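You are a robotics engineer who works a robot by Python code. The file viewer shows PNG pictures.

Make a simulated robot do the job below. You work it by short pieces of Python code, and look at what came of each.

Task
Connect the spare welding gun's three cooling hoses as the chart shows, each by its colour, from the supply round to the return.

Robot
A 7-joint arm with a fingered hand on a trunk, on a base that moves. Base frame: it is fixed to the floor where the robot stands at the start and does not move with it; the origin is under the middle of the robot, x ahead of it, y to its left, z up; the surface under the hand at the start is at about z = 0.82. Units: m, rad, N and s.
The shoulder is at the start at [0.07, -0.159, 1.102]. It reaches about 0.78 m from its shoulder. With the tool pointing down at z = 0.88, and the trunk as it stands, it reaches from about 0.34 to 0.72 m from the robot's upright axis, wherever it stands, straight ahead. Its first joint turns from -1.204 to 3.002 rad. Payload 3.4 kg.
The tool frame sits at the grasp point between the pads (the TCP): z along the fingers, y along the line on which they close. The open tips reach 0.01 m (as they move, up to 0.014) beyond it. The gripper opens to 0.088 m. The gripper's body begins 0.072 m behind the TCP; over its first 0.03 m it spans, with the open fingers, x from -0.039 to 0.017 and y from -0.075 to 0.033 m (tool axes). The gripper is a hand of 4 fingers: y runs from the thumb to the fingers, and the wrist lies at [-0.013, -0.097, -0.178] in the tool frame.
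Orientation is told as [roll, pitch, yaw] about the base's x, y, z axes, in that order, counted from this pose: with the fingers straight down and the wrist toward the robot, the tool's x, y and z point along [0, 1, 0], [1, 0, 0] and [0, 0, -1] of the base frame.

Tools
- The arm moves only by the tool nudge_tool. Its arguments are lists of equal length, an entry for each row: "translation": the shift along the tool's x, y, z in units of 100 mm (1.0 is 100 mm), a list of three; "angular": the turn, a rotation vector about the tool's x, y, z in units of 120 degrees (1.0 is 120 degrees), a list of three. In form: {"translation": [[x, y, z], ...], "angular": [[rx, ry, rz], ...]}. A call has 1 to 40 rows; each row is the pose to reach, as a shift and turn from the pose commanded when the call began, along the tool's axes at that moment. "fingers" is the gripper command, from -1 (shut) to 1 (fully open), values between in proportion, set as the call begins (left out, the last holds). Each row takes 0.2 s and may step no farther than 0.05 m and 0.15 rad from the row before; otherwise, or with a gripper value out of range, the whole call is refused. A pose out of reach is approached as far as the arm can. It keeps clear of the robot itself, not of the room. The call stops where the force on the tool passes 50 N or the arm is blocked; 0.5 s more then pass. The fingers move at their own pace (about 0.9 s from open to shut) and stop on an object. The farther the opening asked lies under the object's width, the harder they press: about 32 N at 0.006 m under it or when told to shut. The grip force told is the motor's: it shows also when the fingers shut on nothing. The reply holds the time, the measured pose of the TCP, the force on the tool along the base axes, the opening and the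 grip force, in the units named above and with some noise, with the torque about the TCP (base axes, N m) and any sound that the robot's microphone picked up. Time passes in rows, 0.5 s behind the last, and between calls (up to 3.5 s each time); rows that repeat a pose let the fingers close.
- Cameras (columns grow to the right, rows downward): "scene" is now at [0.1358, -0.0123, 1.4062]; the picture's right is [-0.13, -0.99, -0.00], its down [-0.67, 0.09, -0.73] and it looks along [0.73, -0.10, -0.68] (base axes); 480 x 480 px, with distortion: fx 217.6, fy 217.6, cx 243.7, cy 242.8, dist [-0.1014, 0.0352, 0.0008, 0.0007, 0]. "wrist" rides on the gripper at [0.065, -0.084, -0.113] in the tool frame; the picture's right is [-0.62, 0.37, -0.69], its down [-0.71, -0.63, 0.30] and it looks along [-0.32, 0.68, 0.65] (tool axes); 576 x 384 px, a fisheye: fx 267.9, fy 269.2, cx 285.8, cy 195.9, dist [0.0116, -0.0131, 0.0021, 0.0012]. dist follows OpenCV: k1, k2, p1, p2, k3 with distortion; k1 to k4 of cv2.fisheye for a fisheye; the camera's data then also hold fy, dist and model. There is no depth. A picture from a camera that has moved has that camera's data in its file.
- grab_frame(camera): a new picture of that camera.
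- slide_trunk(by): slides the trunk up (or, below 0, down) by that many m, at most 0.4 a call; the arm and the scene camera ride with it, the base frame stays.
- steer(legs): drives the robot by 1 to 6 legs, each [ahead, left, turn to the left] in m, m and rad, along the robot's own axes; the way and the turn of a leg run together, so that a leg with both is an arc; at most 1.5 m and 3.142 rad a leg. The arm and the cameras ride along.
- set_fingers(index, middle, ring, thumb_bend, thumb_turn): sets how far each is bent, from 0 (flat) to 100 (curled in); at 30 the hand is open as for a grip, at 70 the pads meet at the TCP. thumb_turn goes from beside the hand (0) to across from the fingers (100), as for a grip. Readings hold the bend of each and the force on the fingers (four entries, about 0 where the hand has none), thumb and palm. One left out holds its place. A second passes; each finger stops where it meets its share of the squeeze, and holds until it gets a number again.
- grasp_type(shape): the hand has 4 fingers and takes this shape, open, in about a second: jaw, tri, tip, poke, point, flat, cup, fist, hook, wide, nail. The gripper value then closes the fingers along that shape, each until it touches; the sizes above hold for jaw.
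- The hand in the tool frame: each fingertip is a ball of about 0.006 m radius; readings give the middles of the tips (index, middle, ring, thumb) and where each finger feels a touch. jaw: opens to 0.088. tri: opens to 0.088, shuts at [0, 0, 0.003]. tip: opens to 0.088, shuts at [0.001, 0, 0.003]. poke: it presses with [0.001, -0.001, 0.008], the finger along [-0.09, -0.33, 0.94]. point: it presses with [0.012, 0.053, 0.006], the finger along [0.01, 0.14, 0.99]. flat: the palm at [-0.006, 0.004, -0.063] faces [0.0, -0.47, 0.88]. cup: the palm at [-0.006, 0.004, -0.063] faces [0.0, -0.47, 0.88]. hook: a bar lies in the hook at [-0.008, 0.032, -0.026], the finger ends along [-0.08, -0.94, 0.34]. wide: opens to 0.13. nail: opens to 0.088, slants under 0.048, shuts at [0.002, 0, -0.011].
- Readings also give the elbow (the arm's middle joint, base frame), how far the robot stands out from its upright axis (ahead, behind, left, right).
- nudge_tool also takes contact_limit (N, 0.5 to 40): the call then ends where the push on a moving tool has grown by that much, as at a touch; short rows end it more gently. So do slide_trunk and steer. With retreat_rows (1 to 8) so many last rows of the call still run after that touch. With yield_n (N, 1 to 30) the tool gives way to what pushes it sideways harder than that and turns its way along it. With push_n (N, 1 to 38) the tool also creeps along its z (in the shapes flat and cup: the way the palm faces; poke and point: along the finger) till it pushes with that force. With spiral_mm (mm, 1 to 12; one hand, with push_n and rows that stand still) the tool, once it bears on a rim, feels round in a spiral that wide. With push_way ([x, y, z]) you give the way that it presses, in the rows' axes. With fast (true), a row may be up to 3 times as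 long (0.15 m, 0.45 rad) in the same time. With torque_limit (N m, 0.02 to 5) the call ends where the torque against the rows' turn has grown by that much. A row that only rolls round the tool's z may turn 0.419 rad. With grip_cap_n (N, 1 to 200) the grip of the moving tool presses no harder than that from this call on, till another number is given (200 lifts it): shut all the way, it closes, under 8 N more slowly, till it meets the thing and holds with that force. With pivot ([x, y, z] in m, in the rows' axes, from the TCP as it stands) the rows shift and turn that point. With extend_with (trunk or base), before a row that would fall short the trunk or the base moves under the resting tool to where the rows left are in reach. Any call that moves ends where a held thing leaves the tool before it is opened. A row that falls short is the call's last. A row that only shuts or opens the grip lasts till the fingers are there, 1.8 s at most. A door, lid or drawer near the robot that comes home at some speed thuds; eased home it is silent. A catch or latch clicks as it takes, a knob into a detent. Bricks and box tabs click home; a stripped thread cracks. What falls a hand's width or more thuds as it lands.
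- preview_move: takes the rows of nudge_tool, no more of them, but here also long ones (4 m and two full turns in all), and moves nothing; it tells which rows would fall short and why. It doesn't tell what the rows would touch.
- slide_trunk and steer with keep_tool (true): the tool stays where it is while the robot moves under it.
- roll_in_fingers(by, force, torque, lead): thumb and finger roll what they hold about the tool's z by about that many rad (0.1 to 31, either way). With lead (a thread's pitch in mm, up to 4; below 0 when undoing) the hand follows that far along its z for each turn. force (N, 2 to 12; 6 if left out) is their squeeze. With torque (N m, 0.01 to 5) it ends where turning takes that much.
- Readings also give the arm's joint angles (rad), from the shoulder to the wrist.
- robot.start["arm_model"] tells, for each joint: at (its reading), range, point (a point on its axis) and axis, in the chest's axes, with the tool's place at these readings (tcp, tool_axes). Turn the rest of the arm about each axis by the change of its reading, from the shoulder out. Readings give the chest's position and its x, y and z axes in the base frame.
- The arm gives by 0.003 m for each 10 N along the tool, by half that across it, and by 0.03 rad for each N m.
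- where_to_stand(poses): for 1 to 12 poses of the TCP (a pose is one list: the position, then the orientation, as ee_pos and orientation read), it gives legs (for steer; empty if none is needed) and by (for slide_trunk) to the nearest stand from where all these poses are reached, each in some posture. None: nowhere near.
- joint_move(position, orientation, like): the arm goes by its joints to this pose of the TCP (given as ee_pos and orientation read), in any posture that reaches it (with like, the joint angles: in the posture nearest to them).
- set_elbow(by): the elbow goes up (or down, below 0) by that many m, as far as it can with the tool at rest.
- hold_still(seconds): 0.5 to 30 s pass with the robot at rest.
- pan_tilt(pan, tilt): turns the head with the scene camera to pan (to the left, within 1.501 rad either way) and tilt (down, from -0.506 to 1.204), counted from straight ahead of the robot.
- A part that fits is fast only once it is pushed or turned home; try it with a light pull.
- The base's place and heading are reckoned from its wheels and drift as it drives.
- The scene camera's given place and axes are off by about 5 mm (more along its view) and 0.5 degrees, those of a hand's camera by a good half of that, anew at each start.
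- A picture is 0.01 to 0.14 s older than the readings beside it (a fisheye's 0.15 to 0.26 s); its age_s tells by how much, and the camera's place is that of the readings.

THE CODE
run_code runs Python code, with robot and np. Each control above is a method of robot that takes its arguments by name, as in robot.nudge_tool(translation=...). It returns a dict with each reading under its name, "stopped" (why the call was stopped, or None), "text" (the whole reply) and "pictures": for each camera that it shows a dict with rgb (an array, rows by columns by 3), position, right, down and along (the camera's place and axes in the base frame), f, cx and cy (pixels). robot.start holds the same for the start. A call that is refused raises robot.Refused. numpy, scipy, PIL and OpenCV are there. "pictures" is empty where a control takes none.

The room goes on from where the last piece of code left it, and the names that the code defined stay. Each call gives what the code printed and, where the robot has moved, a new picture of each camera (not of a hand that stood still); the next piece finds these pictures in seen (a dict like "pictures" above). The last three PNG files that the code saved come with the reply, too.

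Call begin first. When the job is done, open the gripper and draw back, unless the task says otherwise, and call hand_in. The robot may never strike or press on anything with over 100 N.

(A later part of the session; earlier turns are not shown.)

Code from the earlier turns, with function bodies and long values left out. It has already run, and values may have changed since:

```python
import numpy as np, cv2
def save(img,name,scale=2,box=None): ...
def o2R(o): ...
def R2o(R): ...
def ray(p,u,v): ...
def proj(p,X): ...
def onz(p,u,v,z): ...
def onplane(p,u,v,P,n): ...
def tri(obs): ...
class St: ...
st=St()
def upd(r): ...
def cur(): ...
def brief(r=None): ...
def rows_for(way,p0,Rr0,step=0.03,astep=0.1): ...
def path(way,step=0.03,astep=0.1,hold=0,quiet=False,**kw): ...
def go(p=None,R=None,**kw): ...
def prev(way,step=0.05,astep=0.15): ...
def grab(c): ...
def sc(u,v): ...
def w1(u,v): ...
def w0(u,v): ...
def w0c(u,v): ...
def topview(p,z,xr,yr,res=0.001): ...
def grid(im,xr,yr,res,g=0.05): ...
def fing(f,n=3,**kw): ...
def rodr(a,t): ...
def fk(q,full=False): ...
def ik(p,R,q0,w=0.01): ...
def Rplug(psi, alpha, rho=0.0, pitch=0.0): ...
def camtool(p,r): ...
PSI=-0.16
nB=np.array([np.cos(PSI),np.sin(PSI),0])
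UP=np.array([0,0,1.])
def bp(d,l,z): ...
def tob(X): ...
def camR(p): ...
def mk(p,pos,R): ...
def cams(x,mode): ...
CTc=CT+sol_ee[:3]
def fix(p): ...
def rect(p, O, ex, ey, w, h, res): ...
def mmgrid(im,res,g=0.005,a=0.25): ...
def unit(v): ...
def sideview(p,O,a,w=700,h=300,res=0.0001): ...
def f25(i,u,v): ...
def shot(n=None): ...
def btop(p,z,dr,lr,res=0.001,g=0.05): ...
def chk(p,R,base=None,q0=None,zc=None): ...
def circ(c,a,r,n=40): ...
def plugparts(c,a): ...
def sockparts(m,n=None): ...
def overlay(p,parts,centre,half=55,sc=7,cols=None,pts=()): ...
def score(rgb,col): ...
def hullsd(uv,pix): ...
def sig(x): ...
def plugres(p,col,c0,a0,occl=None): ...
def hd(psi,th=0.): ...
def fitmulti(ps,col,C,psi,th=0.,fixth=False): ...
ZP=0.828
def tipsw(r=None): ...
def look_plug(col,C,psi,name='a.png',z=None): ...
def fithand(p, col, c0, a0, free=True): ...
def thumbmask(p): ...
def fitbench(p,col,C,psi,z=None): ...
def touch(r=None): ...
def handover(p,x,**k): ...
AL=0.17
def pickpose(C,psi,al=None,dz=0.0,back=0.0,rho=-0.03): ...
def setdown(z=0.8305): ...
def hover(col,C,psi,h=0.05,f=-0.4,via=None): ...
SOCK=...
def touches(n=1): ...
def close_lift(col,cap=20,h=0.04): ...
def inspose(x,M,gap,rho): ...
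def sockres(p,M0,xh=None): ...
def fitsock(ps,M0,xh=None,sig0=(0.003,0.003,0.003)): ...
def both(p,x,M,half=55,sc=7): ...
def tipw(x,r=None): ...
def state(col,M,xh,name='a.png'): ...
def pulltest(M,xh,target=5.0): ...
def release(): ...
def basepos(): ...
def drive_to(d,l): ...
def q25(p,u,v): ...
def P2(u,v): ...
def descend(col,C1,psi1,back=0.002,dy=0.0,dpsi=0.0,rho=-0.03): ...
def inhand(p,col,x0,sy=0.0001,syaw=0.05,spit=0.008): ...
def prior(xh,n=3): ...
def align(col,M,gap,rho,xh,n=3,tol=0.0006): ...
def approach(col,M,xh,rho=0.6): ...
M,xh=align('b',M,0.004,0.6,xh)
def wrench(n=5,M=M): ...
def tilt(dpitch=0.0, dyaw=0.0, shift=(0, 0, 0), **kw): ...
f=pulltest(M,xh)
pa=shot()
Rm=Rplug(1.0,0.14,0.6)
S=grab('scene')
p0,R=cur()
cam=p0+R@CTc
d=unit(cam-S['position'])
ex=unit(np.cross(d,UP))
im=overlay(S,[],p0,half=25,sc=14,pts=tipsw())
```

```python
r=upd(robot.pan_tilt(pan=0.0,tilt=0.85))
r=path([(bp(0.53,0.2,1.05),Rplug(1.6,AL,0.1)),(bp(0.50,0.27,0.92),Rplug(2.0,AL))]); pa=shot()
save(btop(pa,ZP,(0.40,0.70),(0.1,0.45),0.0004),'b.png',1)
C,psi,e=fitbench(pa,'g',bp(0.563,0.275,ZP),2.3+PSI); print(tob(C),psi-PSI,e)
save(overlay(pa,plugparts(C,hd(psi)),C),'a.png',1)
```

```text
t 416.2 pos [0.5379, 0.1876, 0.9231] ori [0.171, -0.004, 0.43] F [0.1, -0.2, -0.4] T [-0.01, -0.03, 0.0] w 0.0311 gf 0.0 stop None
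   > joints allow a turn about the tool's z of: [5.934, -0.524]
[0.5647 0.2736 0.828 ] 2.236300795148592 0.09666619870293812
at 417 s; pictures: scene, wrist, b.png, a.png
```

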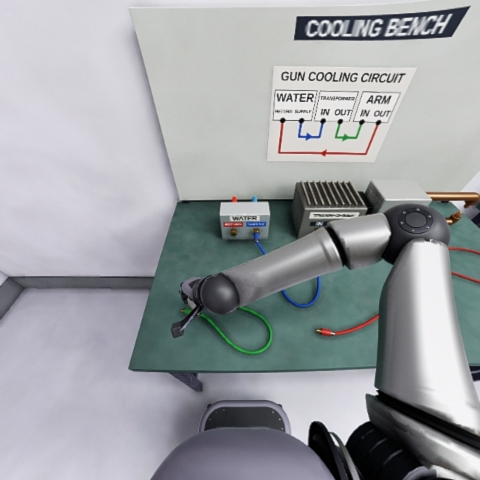

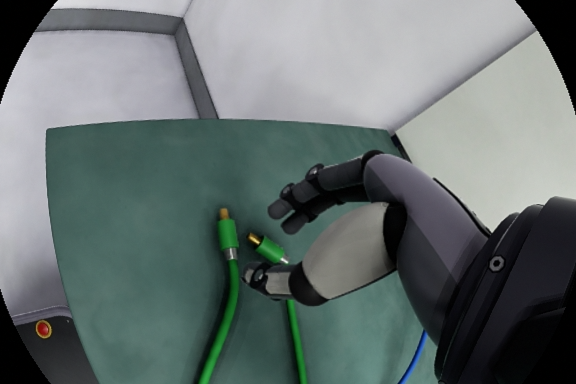

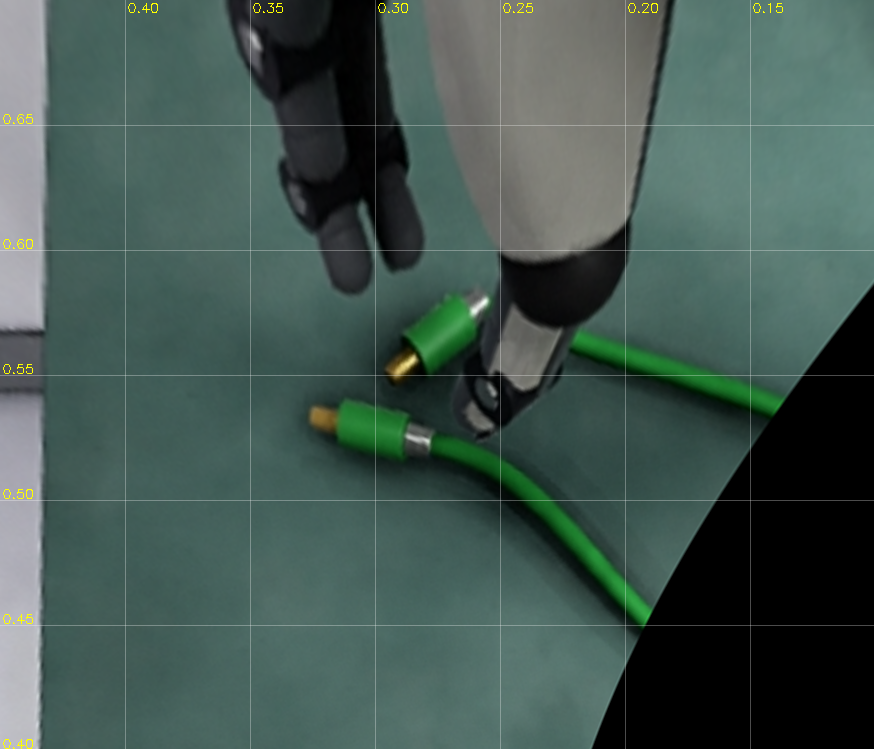

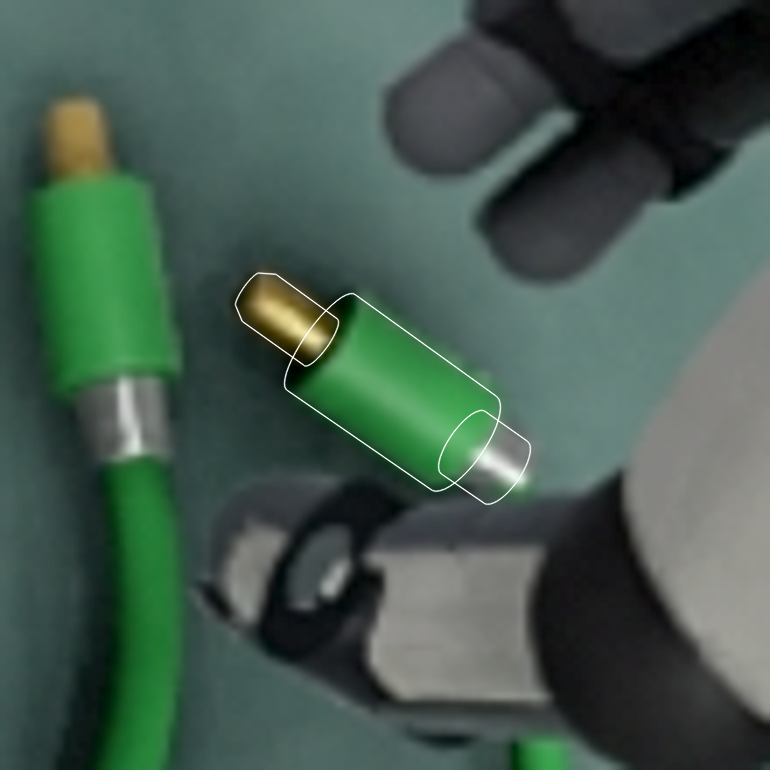

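```python
C1,psi1=hover('g',C,psi,f=-0.43)
assert np.linalg.norm(C1-C)<0.008
C3,psi3=descend('g',C1,psi1,back=0.0022)
```

```text
t 418.0 pos [0.5824, 0.1698, 0.879] ori [0.165, -0.027, 0.509] F [0.5, 0.2, -0.1] T [0.0, 0.0, 0.05] w 0.027 gf 0.0 stop None
   > joints allow a turn about the tool's z of: [5.585, -2.269]
fit [0.6026 0.1801 0.828 ] 2.084 moved mm 1.5 rms 0.08
fit [0.6019 0.1813 0.828 ] 2.105 moved mm 1.4 rms 0.09
t 424.0 pos [0.6055, 0.1801, 0.8297] ori [0.175, -0.032, 0.535] F [0.0, 0.8, 3.2] T [0.04, -0.09, 0.03] w 0.024 gf 4.7 stop None
   > touch: [[0.0073, 0.0109, 0.0021], [-0.0097, 0.0119, 0.0049], -, [0.0, -0.0063, 0.0004]]
   > joints allow a turn about the tool's z of: [5.585, -3.142]
fit [0.6063 0.1827 0.828 ] 2.05 moved mm 4.6 rms 0.16
plug in tool [0.0019 0.0016 0.0019] dpsi -0.0545132432955846
t 424.5 pos [0.606, 0.1799, 0.8295] ori [0.175, -0.033, 0.535] F [-0.6, 0.1, 4.6] T [-0.03, -0.04, -0.01] w 0.0212 gf 1.2 stop None
   > mean force: [0.21, -0.27, 4.66]
   > touch: [-, [-0.0117, 0.0127, 0.0096], -, [-0.0038, -0.0163, 0.008]]
[0.8281 0.8267 0.8765 0.8272]
at 424 s; pictures: scene, wrist, a.png
```

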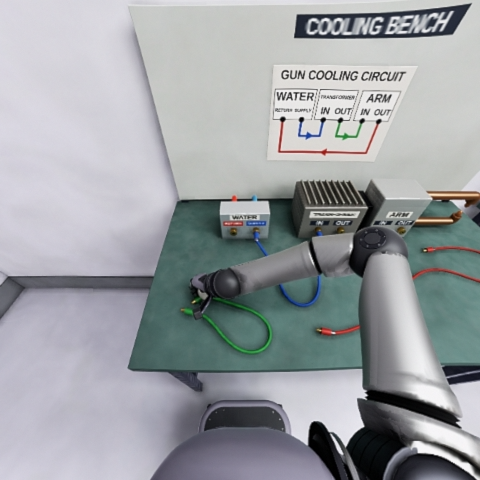

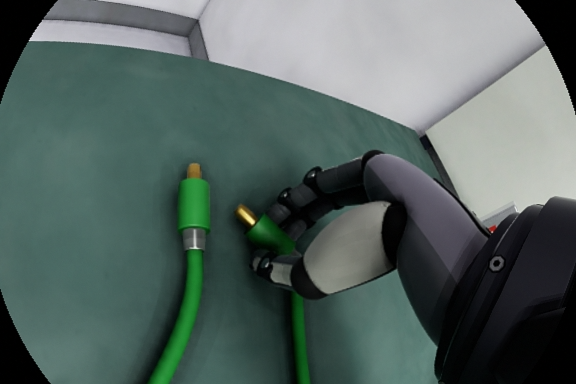

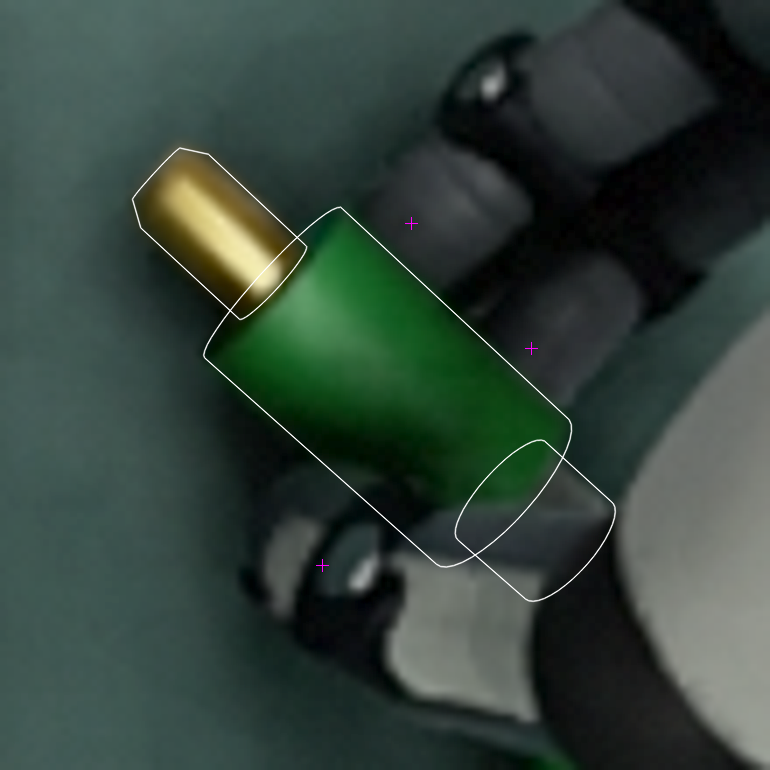

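```python
def close_lift(col,cap=20,h=0.04):
    r=fing(-1,7,grip_cap_n=6)
    r=fing(-1,3,grip_cap_n=cap); brief()
    pa=shot(); p0,R=cur(); x0=np.array([0.002,0.001,0.003,-0.02,AL]); xa=inhand(pa,col,x0)
    print('  centre height on bench',(p0+R@xa[:3])[2])
    r=go(p0+[0,0,h],R,step=0.004)
    x0=prior(xa); pb=shot(); xb=inhand(pb,col,x0)
    save(np.hstack([handover(pa,xa),handover(pb,xb)]),'a.png',1)
    return xb
xh=close_lift('g')
```

```text
t 426.9 pos [0.6068, 0.1797, 0.8301] ori [0.174, -0.032, 0.535] F [0.9, -0.5, 4.4] T [0.0, -0.06, 0.01] w 0.015 gf 19.6 stop None
   > mean force: [1.41, 0.5, 4.17]
   > touch: [[0.0067, 0.0111, 0.0031], [-0.0078, 0.0102, 0.0042], -, [-0.0002, -0.0065, 0.002]]
   > joints allow a turn about the tool's z of: [5.585, -3.142]
in hand [0.0023 0.001  0.0014 0.0484 0.1708] tip [0.0277 0.0023 0.0058] rms 0.14
  centre height on bench 0.8291324971131977
t 429.7 pos [0.6062, 0.1783, 0.8677] ori [0.174, -0.029, 0.534] F [-0.2, -0.3, -0.7] T [-0.02, -0.02, -0.01] w 0.0128 gf 14.1 stop None
   > touch: [[0.0079, 0.0087, 0.0025], [-0.0074, 0.0087, 0.0033], -, [-0.0011, -0.0073, 0.0021]]
   > joints allow a turn about the tool's z of: [5.585, -0.349]
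touch [ 0.0071  0.0095  0.0028 -0.0075  0.0082  0.0023  0.0008 -0.0079  0.0023] yaw by touch 0.084 y0 0.0018
in hand [0.0016 0.0018 0.0037 0.0944 0.1767] tip [0.0269 0.0042 0.0083] rms 0.137
at 432 s; pictures: scene, wrist, a.png
```

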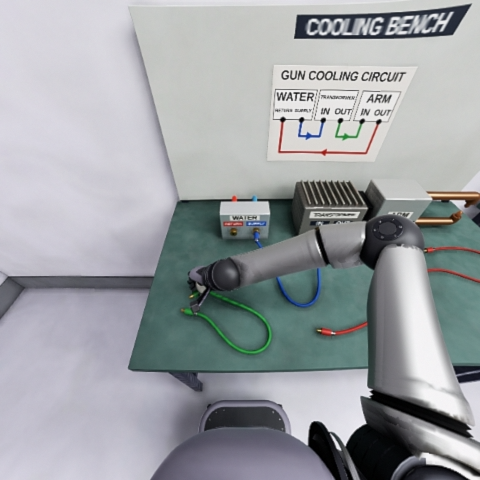

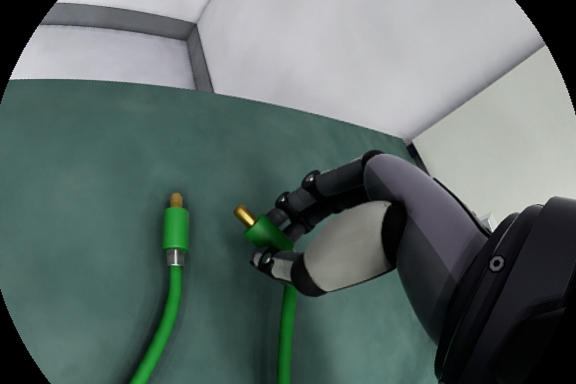

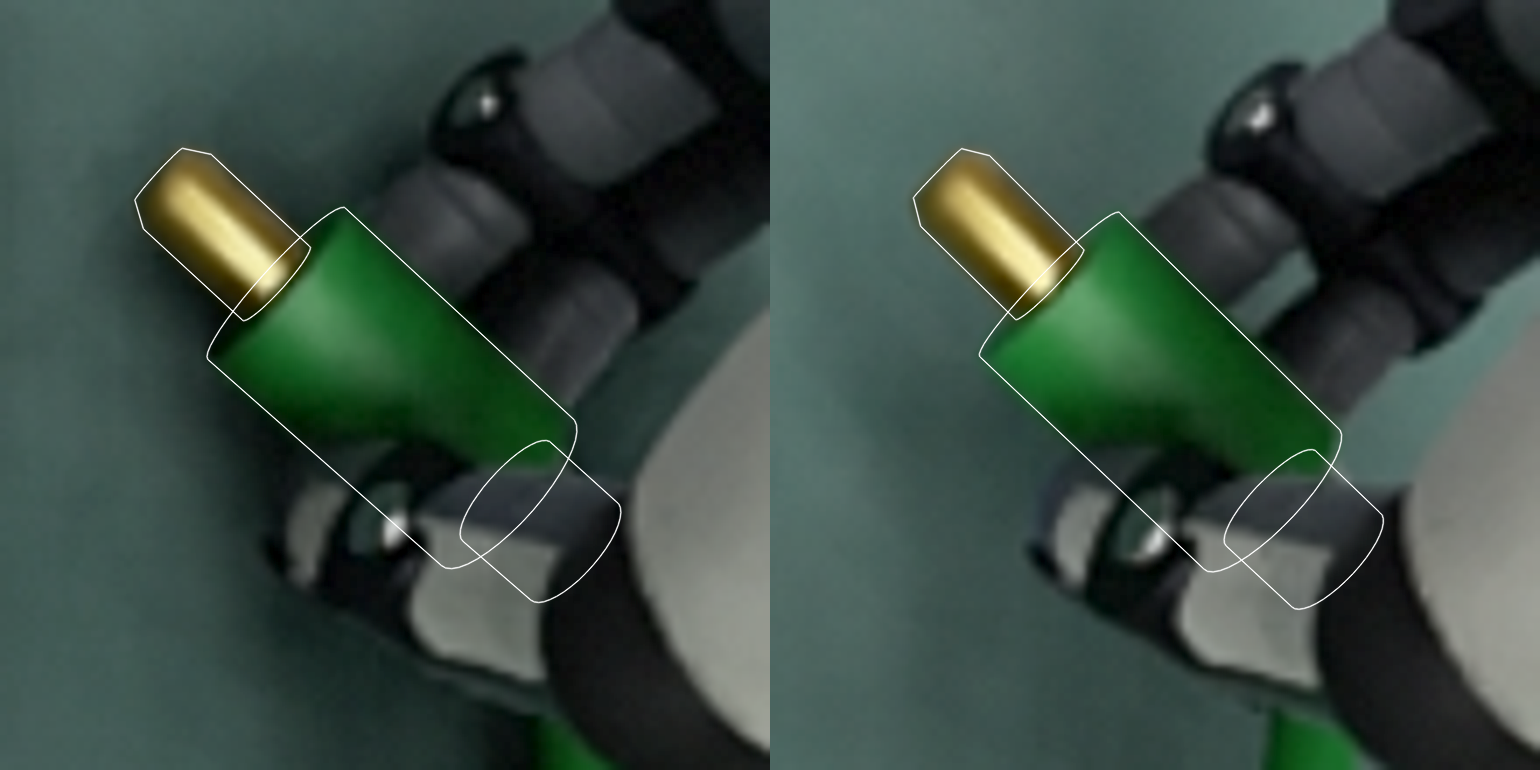

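```python
way=[(bp(0.54,0.20,1.02),Rplug(1.7,AL,0,0.4)),(bp(0.50,0.16,1.22),Rplug(1.4,AL,0,0.9)),(bp(0.52,0.22,1.36),Rplug(1.3,AL,0,1.1))]
prev(way+[(bp(0.53,0.24,1.44),Rplug(1.3,AL,0,1.1))])
r=path(way,step=0.015); Sa=grab('scene')
r=go(bp(0.53,0.24,1.44),Rplug(1.3,AL,0,1.1),step=0.005)
save(Sa,'a.png',1.5)
```

```text
every row is in reach
fingertips at the last pose, as now bent (base frame): [[0.575, 0.154, 1.446], [0.572, 0.149, 1.432], [0.541, 0.097, 1.436], [0.55, 0.158, 1.44]]
t 439.8 pos [0.5458, 0.133, 1.3593] ori [1.273, 0.001, -0.272] F [0.0, -0.1, 0.1] T [0.03, -0.01, -0.01] w 0.0146 gf 19.6 stop None
   > touch: [[0.0066, 0.0095, 0.0029], [-0.008, 0.0083, 0.0034], -, [0.0003, -0.0082, 0.0017]]
   > joints allow a turn about the tool's z of: [5.236, -4.538]
t 443.9 pos [0.5629, 0.1531, 1.439] ori [1.266, 0.0, -0.272] F [-0.5, 0.4, -0.7] T [-0.02, -0.01, -0.01] w 0.0137 gf 20.0 stop None
   > touch: [[0.0081, 0.0087, 0.0033], [-0.0062, 0.0088, 0.0018], -, [0.0009, -0.0081, 0.0018]]
   > joints allow a turn about the tool's z of: [1.745, -0.873]
at 444 s; pictures: scene, wrist, a.png
```

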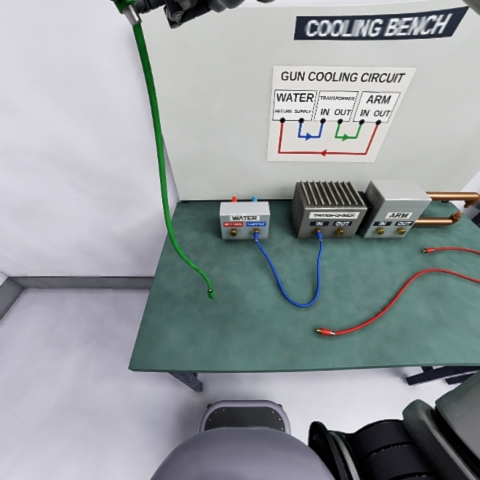

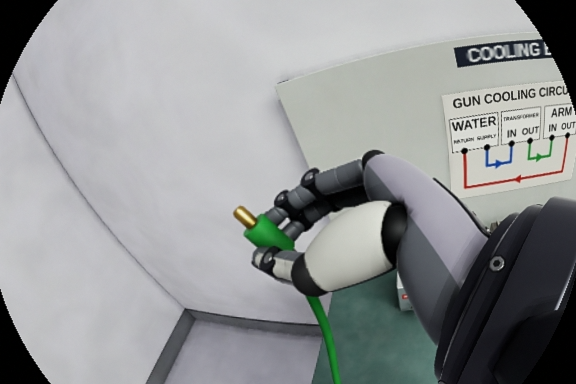

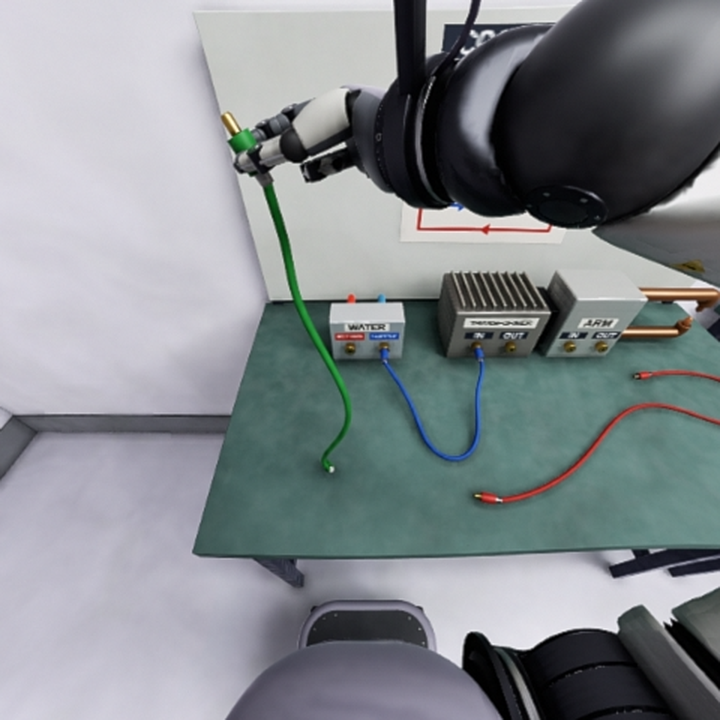

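```python
Rh=Rplug(0.9,AL,0,1.1)
prev([(bp(0.62,-0.05,1.44),Rh),(bp(0.64,-0.25,1.44),Rh)])
r=go(bp(0.62,-0.05,1.44),Rh,step=0.009)
r=upd(robot.steer(legs=[[0,-0.17,0]],keep_tool=True)); brief(); print(basepos())
r=upd(robot.pan_tilt(pan=-0.25,tilt=0.85))
prev([(bp(0.70,-0.37,1.43),Rh)])
```

```text
every row is in reach
fingertips at the last pose, as now bent (base frame): [[0.607, -0.352, 1.449], [0.602, -0.355, 1.434], [0.554, -0.391, 1.438], [0.586, -0.339, 1.443]]
t 451.9 pos [0.6038, -0.1468, 1.4413] ori [1.274, 0.0, -0.665] F [-0.3, -0.4, -1.2] T [0.02, -0.02, -0.04] w 0.0142 gf 20.2 stop None
   > touch: [[0.006, 0.0091, 0.0032], [-0.0069, 0.0087, 0.0025], -, [0.0002, -0.0071, 0.0023]]
   > joints allow a turn about the tool's z of: [1.222, -1.047]
t 456.0 pos [0.6053, -0.1495, 1.4421] ori [1.273, -0.002, -0.667] F [-0.7, 0.1, -0.5] T [0.01, 0.04, -0.02] w 0.0128 gf 19.9 stop None
   > touch: [[0.008, 0.0102, 0.0026], [-0.0063, 0.0092, 0.0019], -, [0.0012, -0.0072, 0.0017]]
(array([ 0.1348, -0.0239]), -0.012999999999999984)
every row is in reach
fingertips at the last pose, as now bent (base frame): [[0.646, -0.48, 1.438], [0.642, -0.484, 1.424], [0.593, -0.52, 1.428], [0.626, -0.468, 1.433]]
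at 457 s; pictures: scene, wrist
```

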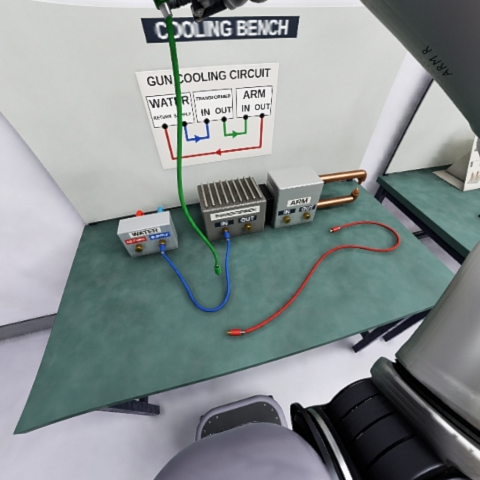

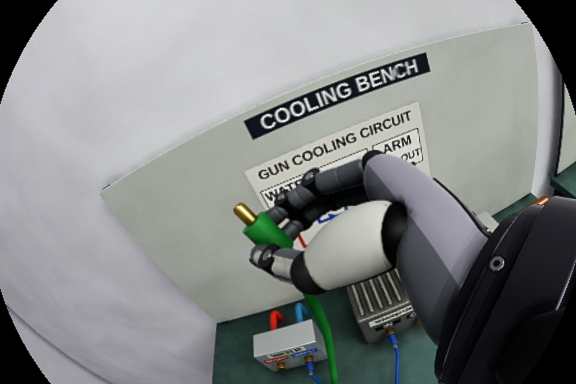

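```python
print(tob(onz(seen['scene'],218,270,0.89)))
r=go(bp(0.74,-0.31,1.43),Rplug(0.6,AL,0,1.1),step=0.009)
r=upd(robot.hold_still(seconds=2)); Sa=grab('scene'); 
r=path([(bp(0.74,-0.31,1.39),Rplug(0.6,AL,0,1.1)),(bp(0.60,-0.31,1.33),Rplug(0.5,AL,0,1.1)),(bp(0.50,-0.29,1.25),Rplug(0.5,AL,0,1.1))],step=0.009)
Sb=grab('scene')
save(np.hstack([Sa['rgb'][150:350,170:370],Sb['rgb'][150:350,170:370]]),'a.png',3.5)
```

```text
[ 0.6295 -0.0676  0.89  ]
t 464.1 pos [0.6827, -0.4242, 1.4306] ori [1.27, -0.003, -0.971] F [-0.1, 0.3, -1.1] T [-0.03, -0.01, 0.04] w 0.0137 gf 20.2 stop None
   > touch: [[0.0078, 0.0097, 0.0037], [-0.0064, 0.009, 0.0022], -, [0.0003, -0.0075, 0.0023]]
   > joints allow a turn about the tool's z of: [0.524, -0.873]
t 474.9 pos [0.4476, -0.3654, 1.2509] ori [1.276, -0.002, -1.072] F [0.3, -1.2, -0.7] T [0.01, -0.05, -0.03] w 0.0149 gf 13.5 stop None
   > touch: [[0.0083, 0.0087, 0.0026], [-0.0073, 0.0077, 0.0017], -, [-0.0004, -0.0081, 0.002]]
   > joints allow a turn about the tool's z of: [5.411, 0.0]
at 475 s; pictures: scene, wrist, a.png
```

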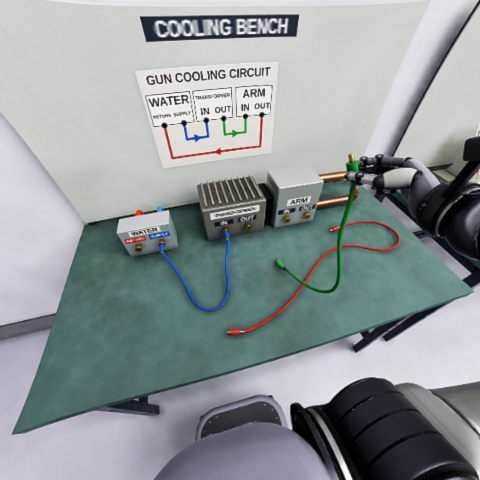

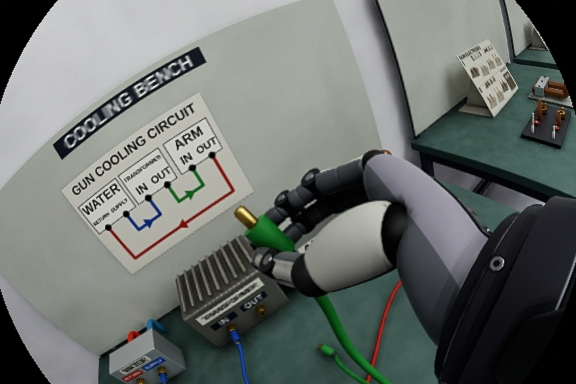

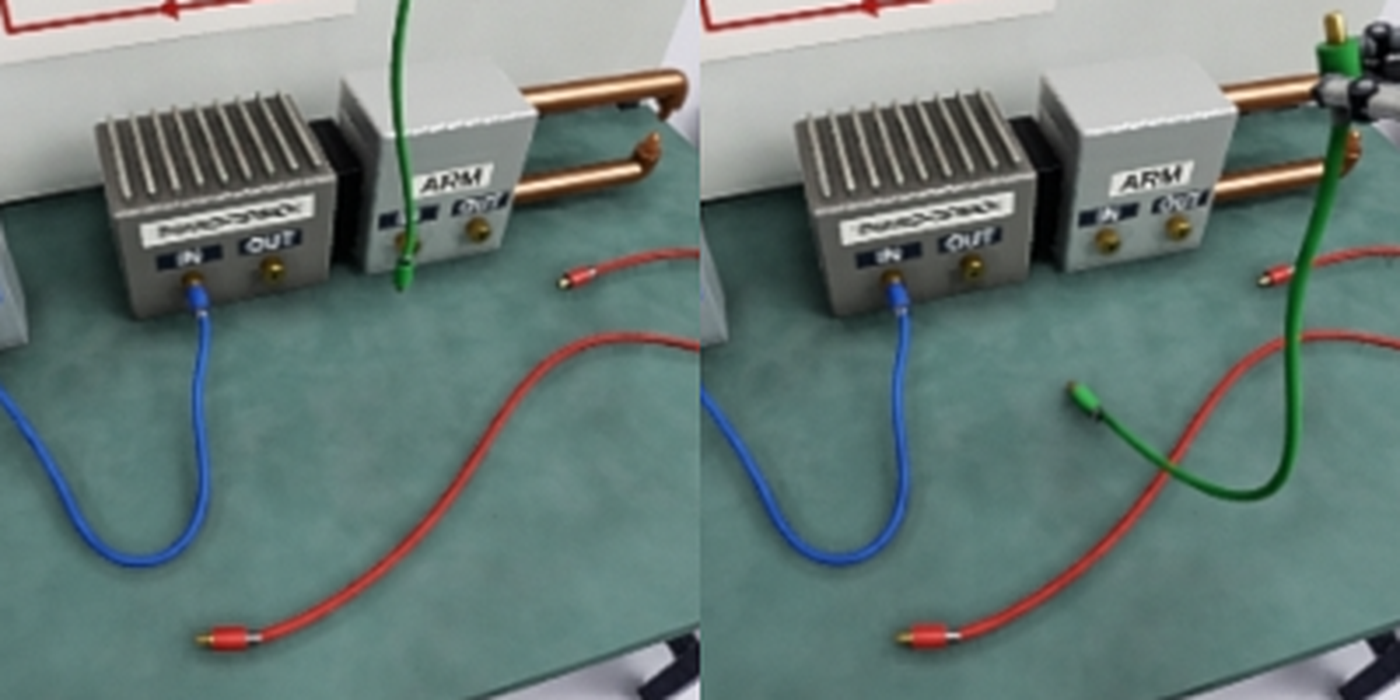

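```python
way=[(bp(0.51,-0.22,1.14),Rplug(0.2,AL,0,0.9)),(bp(0.59,-0.195,1.01),Rplug(0.0,AL,0.1,0.5)),(bp(0.69,-0.205,0.90),Rplug(PSI,AL,0.2,0.1))]
prev(way); r=path(way,step=0.014)
Sa=grab('scene')
M=bp(0.793,-0.211,0.869)
M,xh=approach('g',M,xh)
```

```text
would fall short: row 1, 2, 3, 4, 5, 6, 7, 8, 9, 10 (row 1: joint 4 at its end (1 is at the shoulder); short by 0.039 m and 0.105 rad; another posture of the arm reaches the last pose; with extend_with the robot looks for a place from which the rows are in reach)
fingertips at the last pose, as now bent (base frame): [[0.653, -0.326, 0.895], [0.638, -0.322, 0.892], [0.612, -0.313, 0.946], [0.649, -0.301, 0.899]]
t 475.5 pos [0.4487, -0.3626, 1.2458] ori [1.262, 0.002, -1.082] F [0.2, 0.0, 0.3] T [0.02, -0.02, -0.01] w 0.0149 gf 14.6 stop None
   > touch: [[0.0086, 0.0098, 0.0026], [-0.0078, 0.0079, 0.0018], -, [0.0003, -0.0081, 0.0016]]
   > out of reach, approached as far as the arm can: row 1 (row 1: joint 4 at its end (1 is at the shoulder); short by 0.009 m and 0.017 rad)
   > joints allow a turn about the tool's z of: [5.411, 0.0]
touch [ 0.0077  0.0088  0.0027 -0.0079  0.0079  0.0021 -0.0002 -0.0079  0.0019] yaw by touch 0.058 y0 0.0014
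in hand [0.0014 0.0014 0.0026 0.0653 0.179 ] tip [0.0268 0.0031 0.0072] rms 0.142
t 478.3 pos [0.4554, -0.3633, 1.2385] ori [1.232, 0.014, -1.093] F [-0.7, -0.3, -0.6] T [0.01, 0.0, -0.05] w 0.0155 gf 13.6 stop None
   > touch: [[0.0061, 0.0084, 0.0032], [-0.0067, 0.0075, 0.0022], -, [0.0006, -0.0082, 0.0026]]
   > out of reach, approached as far as the arm can: row 2 (row 2: joint 4 at its end (1 is at the shoulder); short by 0.012 m and 0.035 rad)
   > joints allow a turn about the tool's z of: [5.411, 0.0]
t 487.3 pos [0.6951, -0.3278, 0.8705] ori [0.223, 0.603, -1.651] F [-0.2, 0.8, 0.3] T [0.01, -0.02, -0.01] w 0.0144 gf 13.8 stop None
   > touch: [[0.0071, 0.0086, 0.0026], [-0.0071, 0.0084, 0.0014], -, [0.0006, -0.0078, 0.0021]]
   > joints allow a turn about the tool's z of: [0.873, -2.967]
in hand [0.0014 0.0014 0.0028 0.0933 0.1731] tip [0.0267 0.0038 0.0072] rms 0.151
socket [ 0.7965 -0.2056  0.869 ] shift mm [3.5 5.4 0. ] rad 0.0115 rms 0.051
socket [ 0.7965 -0.2112  0.8695] shift mm [ 3.5 -0.2  0.5] rad 0.0118 rms 0.113
socket [ 0.7964 -0.2112  0.8709] shift mm [ 3.4 -0.2  1.9] rad 0.0117 rms 0.141
at 488 s; pictures: scene, wrist, a.png
```

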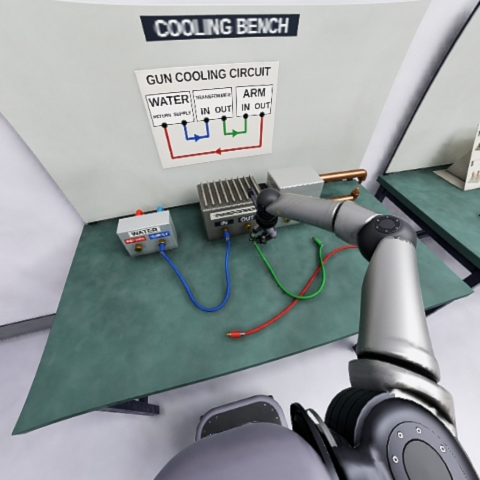

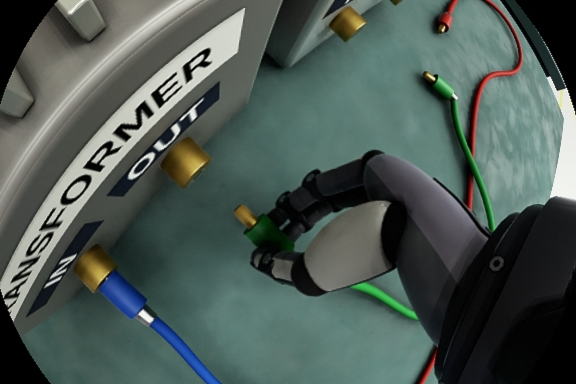

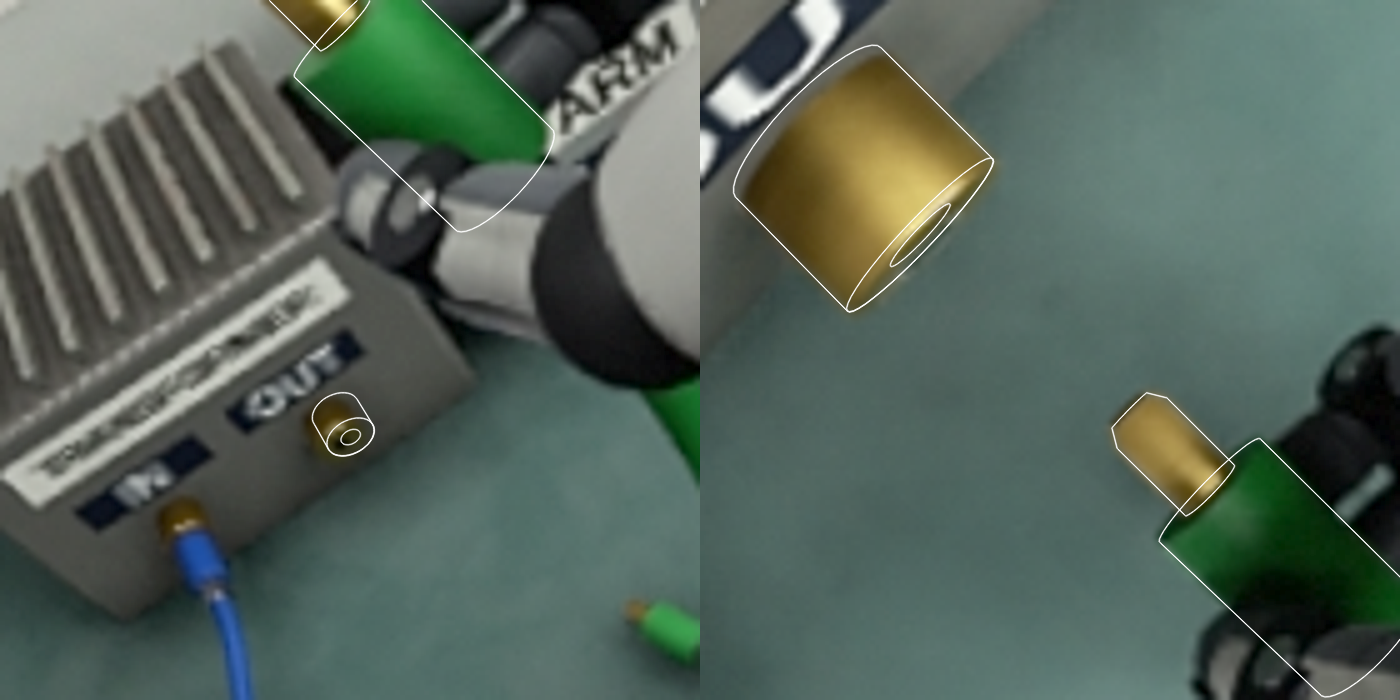

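```python
_path=path
def path(way,**kw):
    r=_path(way,**kw)
    assert 'out of reach' not in r['text'],'fell short'
    return r
M[2]=0.869
M,xh=align('g',M,0.004,0.6,xh)
p0,R=cur(); r=go(p0+0.012*nB,R,step=0.001,contact_limit=5)
q=state('g',M,xh,'b.png')
```

```text
touch [ 0.0072  0.0088  0.0029 -0.0072  0.0082  0.0019 -0.0002 -0.0078  0.0019] yaw by touch 0.044 y0 0.0014
in hand [0.0011 0.0014 0.0032 0.1071 0.1736] tip [0.0264 0.0041 0.0076] rms 0.225
socket [ 0.7936 -0.2114  0.869 ] shift mm [-2.8 -0.2  0. ] rad 0.0116 rms 0.084
   tip - mouth (d,l,z) mm [-1.8  1.1 -1.7] axis [ 0.9999 -0.0144 -0.0092] camera [ 0.7991 -0.2077  1.0194]
in hand [0.0011 0.0014 0.003  0.1021 0.1742] tip [0.0264 0.004  0.0075] rms 0.194
socket [ 0.7936 -0.212   0.8691] shift mm [ 0.  -0.6  0. ] rad 0.0116 rms 0.097
   tip - mouth (d,l,z) mm [-3.3  0.3 -0.4] axis [0.9999 0.0098 0.0029] camera [ 0.7962 -0.2104  1.0206]
t 495.9 pos [0.7273, -0.3324, 0.8725] ori [0.247, 0.602, -1.598] F [-0.7, -1.1, -0.6] T [0.0, 0.01, -0.03] w 0.0129 gf 19.6 stop stopped in row 12: the force on the tool changed by as much as was asked; the commanded pose now lies on the row's line, as far along as the tool got
   > touch: [[0.0072, 0.0092, 0.0033], [-0.0066, 0.0092, 0.0023], -, [0.0003, -0.0089, 0.0016]]
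   > joints allow a turn about the tool's z of: [0.524, -1.222]
   > stopped in row 12: the force on the tool changed by as much as was asked; the commanded pose now lies on the row's line, as far along as the tool got
tip - mouth mm [4.6 0.4 0.4] meanF [-1.2 -0.9 -0.5] gf 16.8 touch [[0.0066, 0.0098, 0.0029], [-0.0074, 0.0081, 0.0027], None, [0.0012, -0.0077, 0.0025]]
at 496 s; pictures: scene, wrist, a.png, b.png
```

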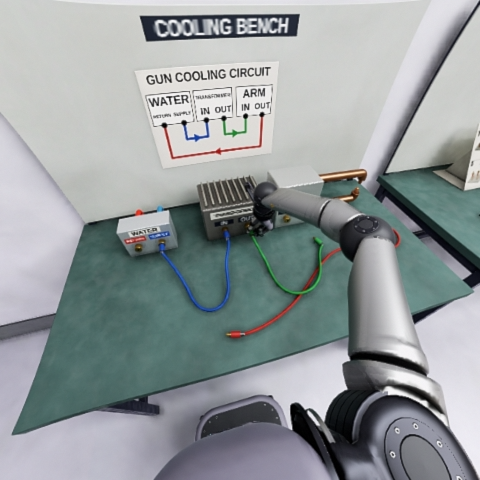

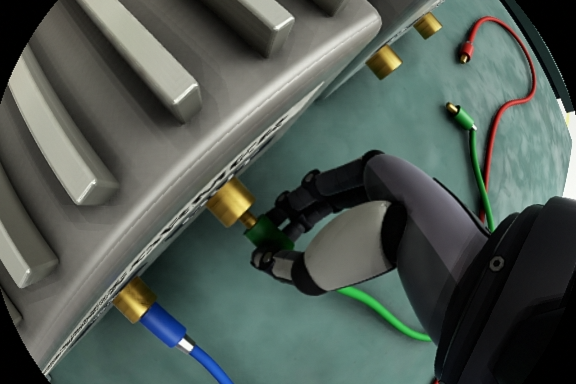

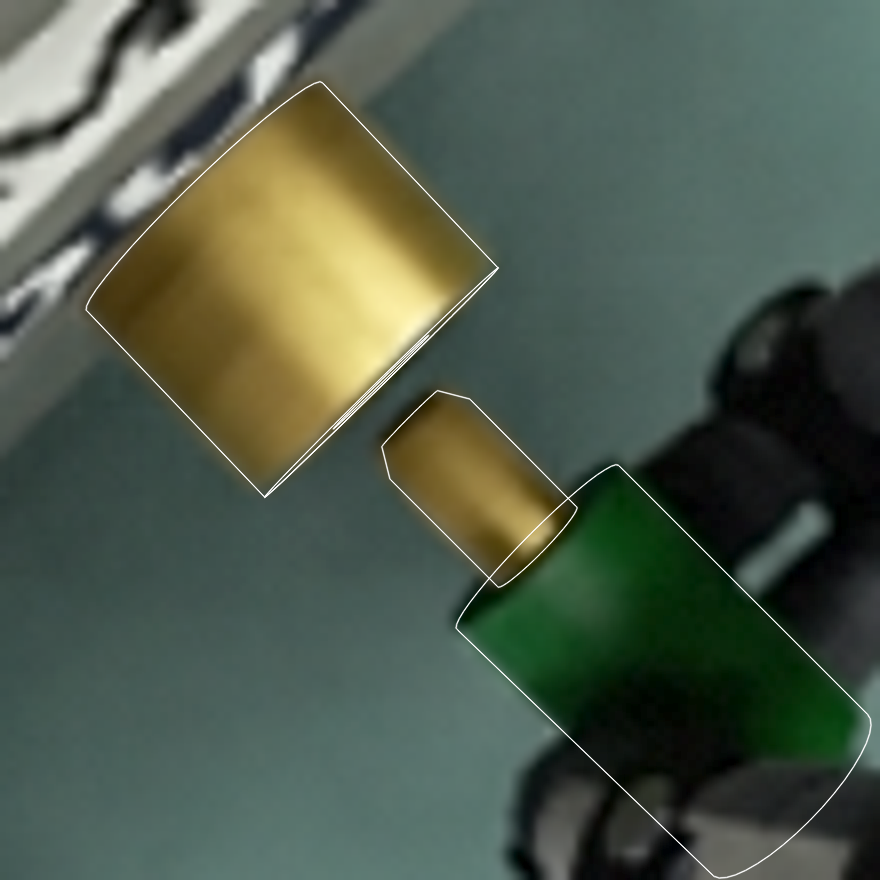

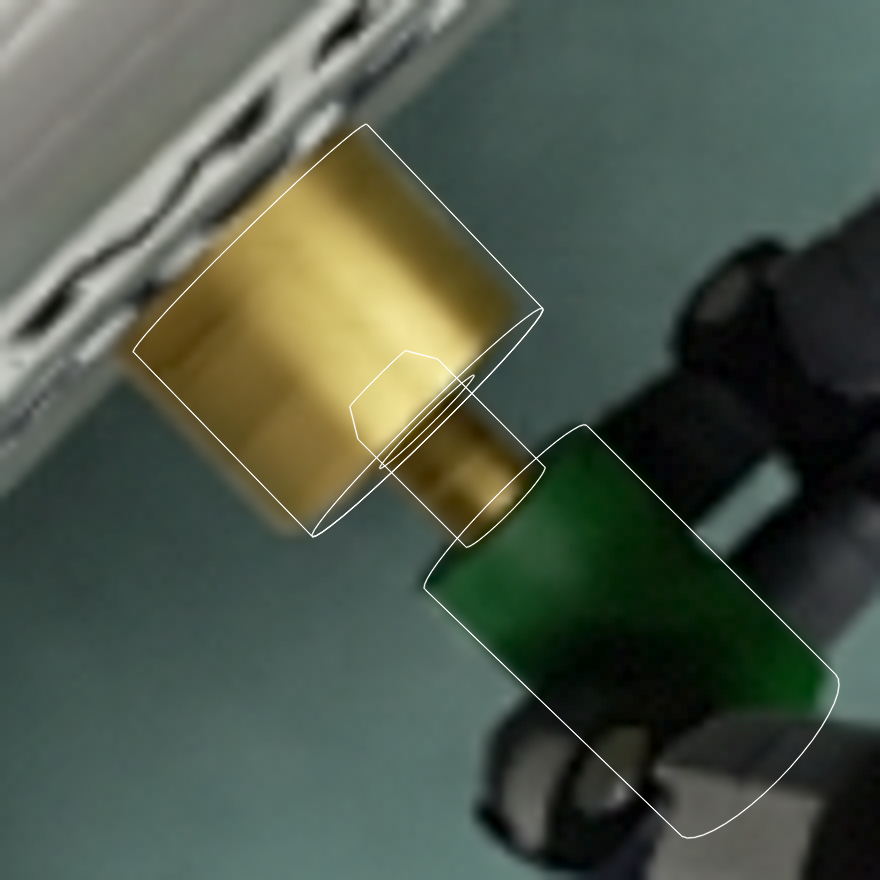

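```python
def wrench(n=3):
    Fs=[];Ts=[];Ps=[]
    for i in range(n):
        r=upd(robot.hold_still(seconds=0.5)); Fs.append(r.get('mean force',r['force'])); Ts.append(r['ft_torque']); Ps.append(r['ee_pos'])
        if 'heard' in r['text']: print('   heard in rest:',r['text'].split('heard')[-1]); st.snap=True
    F=np.mean(Fs,0); T=np.mean(Ts,0); p=np.mean(Ps,0)
    tip,a=tipw(xh); piv=tip-0.005*a
    Tm=T-np.cross(piv-p,F)
    print('F',tob(F).round(1),'T',tob(Tm).round(3),'tip-mouth',(tob(tip-M)*1000).round(1),'gf',r['grip_force'],'ori',r['orientation'])
    return tob(F),tob(Tm)
def pushhome(n=9,fmax=22,cap=28):
    st.snap=False; corr=(0,0,0,0); step=0.0025
    for i in range(n):
        r=tilt(corr[0],corr[1],(step,corr[2],corr[3]),contact_limit=12,quiet=True,grip_cap_n=cap)
        if 'heard' in r['text']: print('   heard',r['text'].split('heard')[-1]); st.snap=True
        if r['stopped']: print('   ',r['stopped'])
        F,T=wrench(3)
        if st.snap or F[0]<-fmax or st.r['grip_force']<5: break
        db=lambda v,t: np.sign(v)*max(abs(v)-t,0)
        corr=(np.clip(db(T[1],0.012)*0.9,-.025,.025),np.clip(db(T[2],0.012)*0.6,-.025,.025),np.clip(db(F[1],0.6)*0.0004,-.001,.001),np.clip(db(F[2],0.6)*0.0004,-.001,.001))
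        step=0.0025 if F[0]>-15 else 0.001
    return st.snap
ok=pushhome()
q=state('g',M,xh,'a.png')
```

```text
F [-3.3  0.1  0.4] T [-0.    -0.046  0.005] tip-mouth [6.7 1.1 1.7] gf 28.2 ori [0.247, 0.599, -1.594]
F [-6.5 -2.9 -2.3] T [ 0.017 -0.003 -0.017] tip-mouth [ 5.7 -0.8 -1.5] gf 27.6 ori [0.265, 0.596, -1.592]
F [-8.   0.2  0.5] T [-0.015  0.005  0.008] tip-mouth [9.7 0.6 0.5] gf 28.2 ori [0.276, 0.594, -1.584]
F [-7.8  0.4  1.3] T [-0.015 -0.011  0.023] tip-mouth [11.   0.4  0.6] gf 28.3 ori [0.276, 0.594, -1.586]
F [-10.6  -0.5   0.8] T [-0.019  0.005 -0.028] tip-mouth [11.7 -0.2  1.2] gf 27.5 ori [0.275, 0.594, -1.573]
F [-13.9  -1.   -0.1] T [-0.044  0.002 -0.014] tip-mouth [13.3  0.9  1.8] gf 27.4 ori [0.267, 0.593, -1.59]
F [-18.5   0.1  -0.6] T [-0.016  0.014 -0.056] tip-mouth [13.9 -0.   1. ] gf 28.3 ori [0.263, 0.592, -1.597]
   heard in rest: : snap
F [-15.   -0.6   0.5] T [ 0.014  0.023 -0.005] tip-mouth [18.3 -0.5  0.3] gf 27.7 ori [0.267, 0.594, -1.619]
tip - mouth mm [18.3 -0.5  0.3] meanF [-12.3  -0.2   0.7] gf 28.3 touch [[0.0025, 0.0084, 0.0027], [-0.01, 0.0076, 0.0018], None, [-0.0039, -0.008, 0.0025]]
at 518 s; pictures: scene, wrist, a.png
```

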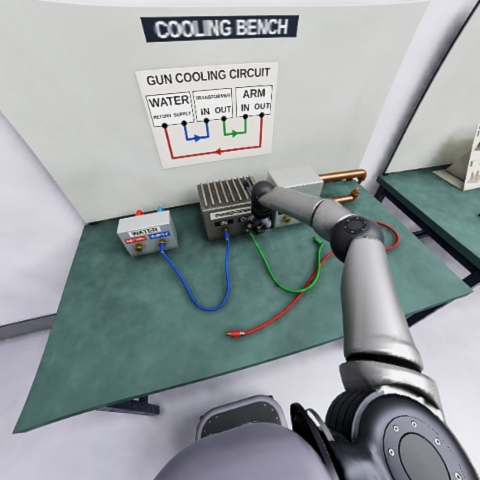

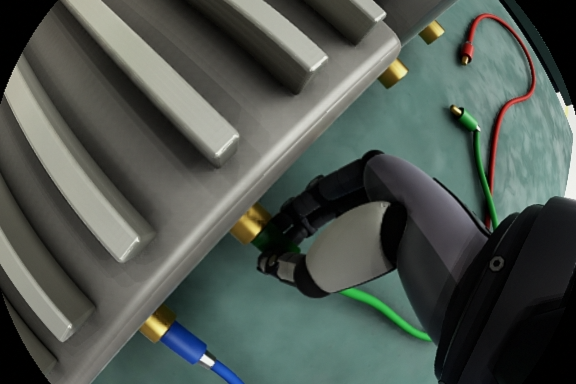

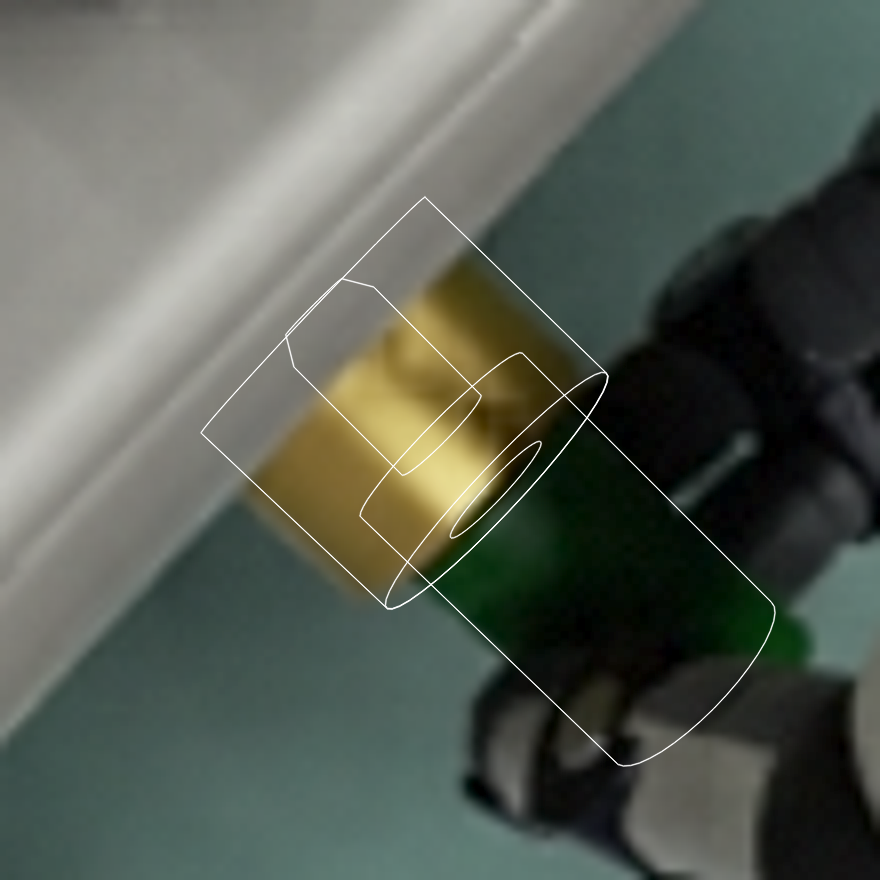

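```python
def pulltest(M,xh,target=5.0):
    for i in range(11):
        p0,R=cur(); r=go(p0-0.002*nB,R,step=0.001,hold=3,quiet=True)
        f=tob(r.get('mean force',r['force'])); T,a=tipw(xh)
        print('  depth %.1f'%(tob(T-M)[0]*1000),'F',f.round(1),'gf',r['grip_force'],'heard' in r['text'],r['stopped'])
        if f[0]>target-1: break
    return f[0]
f=pulltest(M,xh)
q=state('g',M,xh,'a.png')
assert f>3.5
release(); SOCK['tout']=M
r=go(bp(0.66,-0.34,0.94),Rplug(0.3,AL)); pa=shot()
save(btop(pa,ZP,(0.5,0.85),(-0.6,-0.15),0.0005),'b.png',1)
```

```text
depth 17.9 F [-9.4  0.   1.7] gf 28.2 False None
  depth 17.7 F [-6.3  0.2  1.3] gf 28.1 False None
  depth 17.2 F [-3.7 -1.7  0.6] gf 27.7 False None
  depth 15.0 F [-1.9 -1.8 -0.3] gf 25.3 False None
  depth 12.1 F [-3.9 -2.8 -2.2] gf 27.9 False None
  depth 9.6 F [-0.3 -1.8 -1.7] gf 27.8 False None
  depth 8.2 F [-3.3  0.1 -1.8] gf 27.9 False None
  depth 7.3 F [-2.1  2.3 -1.4] gf 28.0 False None
  depth 6.8 F [ 1.4  2.5 -1.4] gf 28.1 False None
  depth 5.2 F [ 4.8  3.  -1.9] gf 28.3 False None
tip - mouth mm [5.1 2.4 0.1] meanF [ 5.4  2.7 -2.3] gf 28.2 touch [[0.0052, 0.0105, 0.0029], [-0.0077, 0.0043, 0.0013], None, [0.0046, -0.0065, 0.0005]]
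t 534.7 pos [0.7286, -0.3302, 0.872] ori [0.273, 0.593, -1.618] F [0.2, -0.2, -0.5] T [0.02, 0.01, 0.03] w 0.0307 gf 0.0 stop None
   > mean force: [-0.69, 0.53, -0.86]
   > joints allow a turn about the tool's z of: [0.524, -2.618]
t 538.5 pos [0.6739, -0.3533, 0.9113] ori [0.273, 0.593, -1.618] F [0.3, 0.0, -0.3] T [-0.01, -0.03, -0.02] w 0.0307 gf 0.1 stop None
   > joints allow a turn about the tool's z of: [1.047, -1.396]
t 540.7 pos [0.5956, -0.4392, 0.9392] ori [0.175, 0.004, -1.269] F [-0.2, 0.0, -0.7] T [0.03, 0.0, 0.01] w 0.0307 gf 0.2 stop None
   > joints allow a turn about the tool's z of: [4.712, -1.222]
at 541 s; pictures: scene, wrist, a.png, b.png
```

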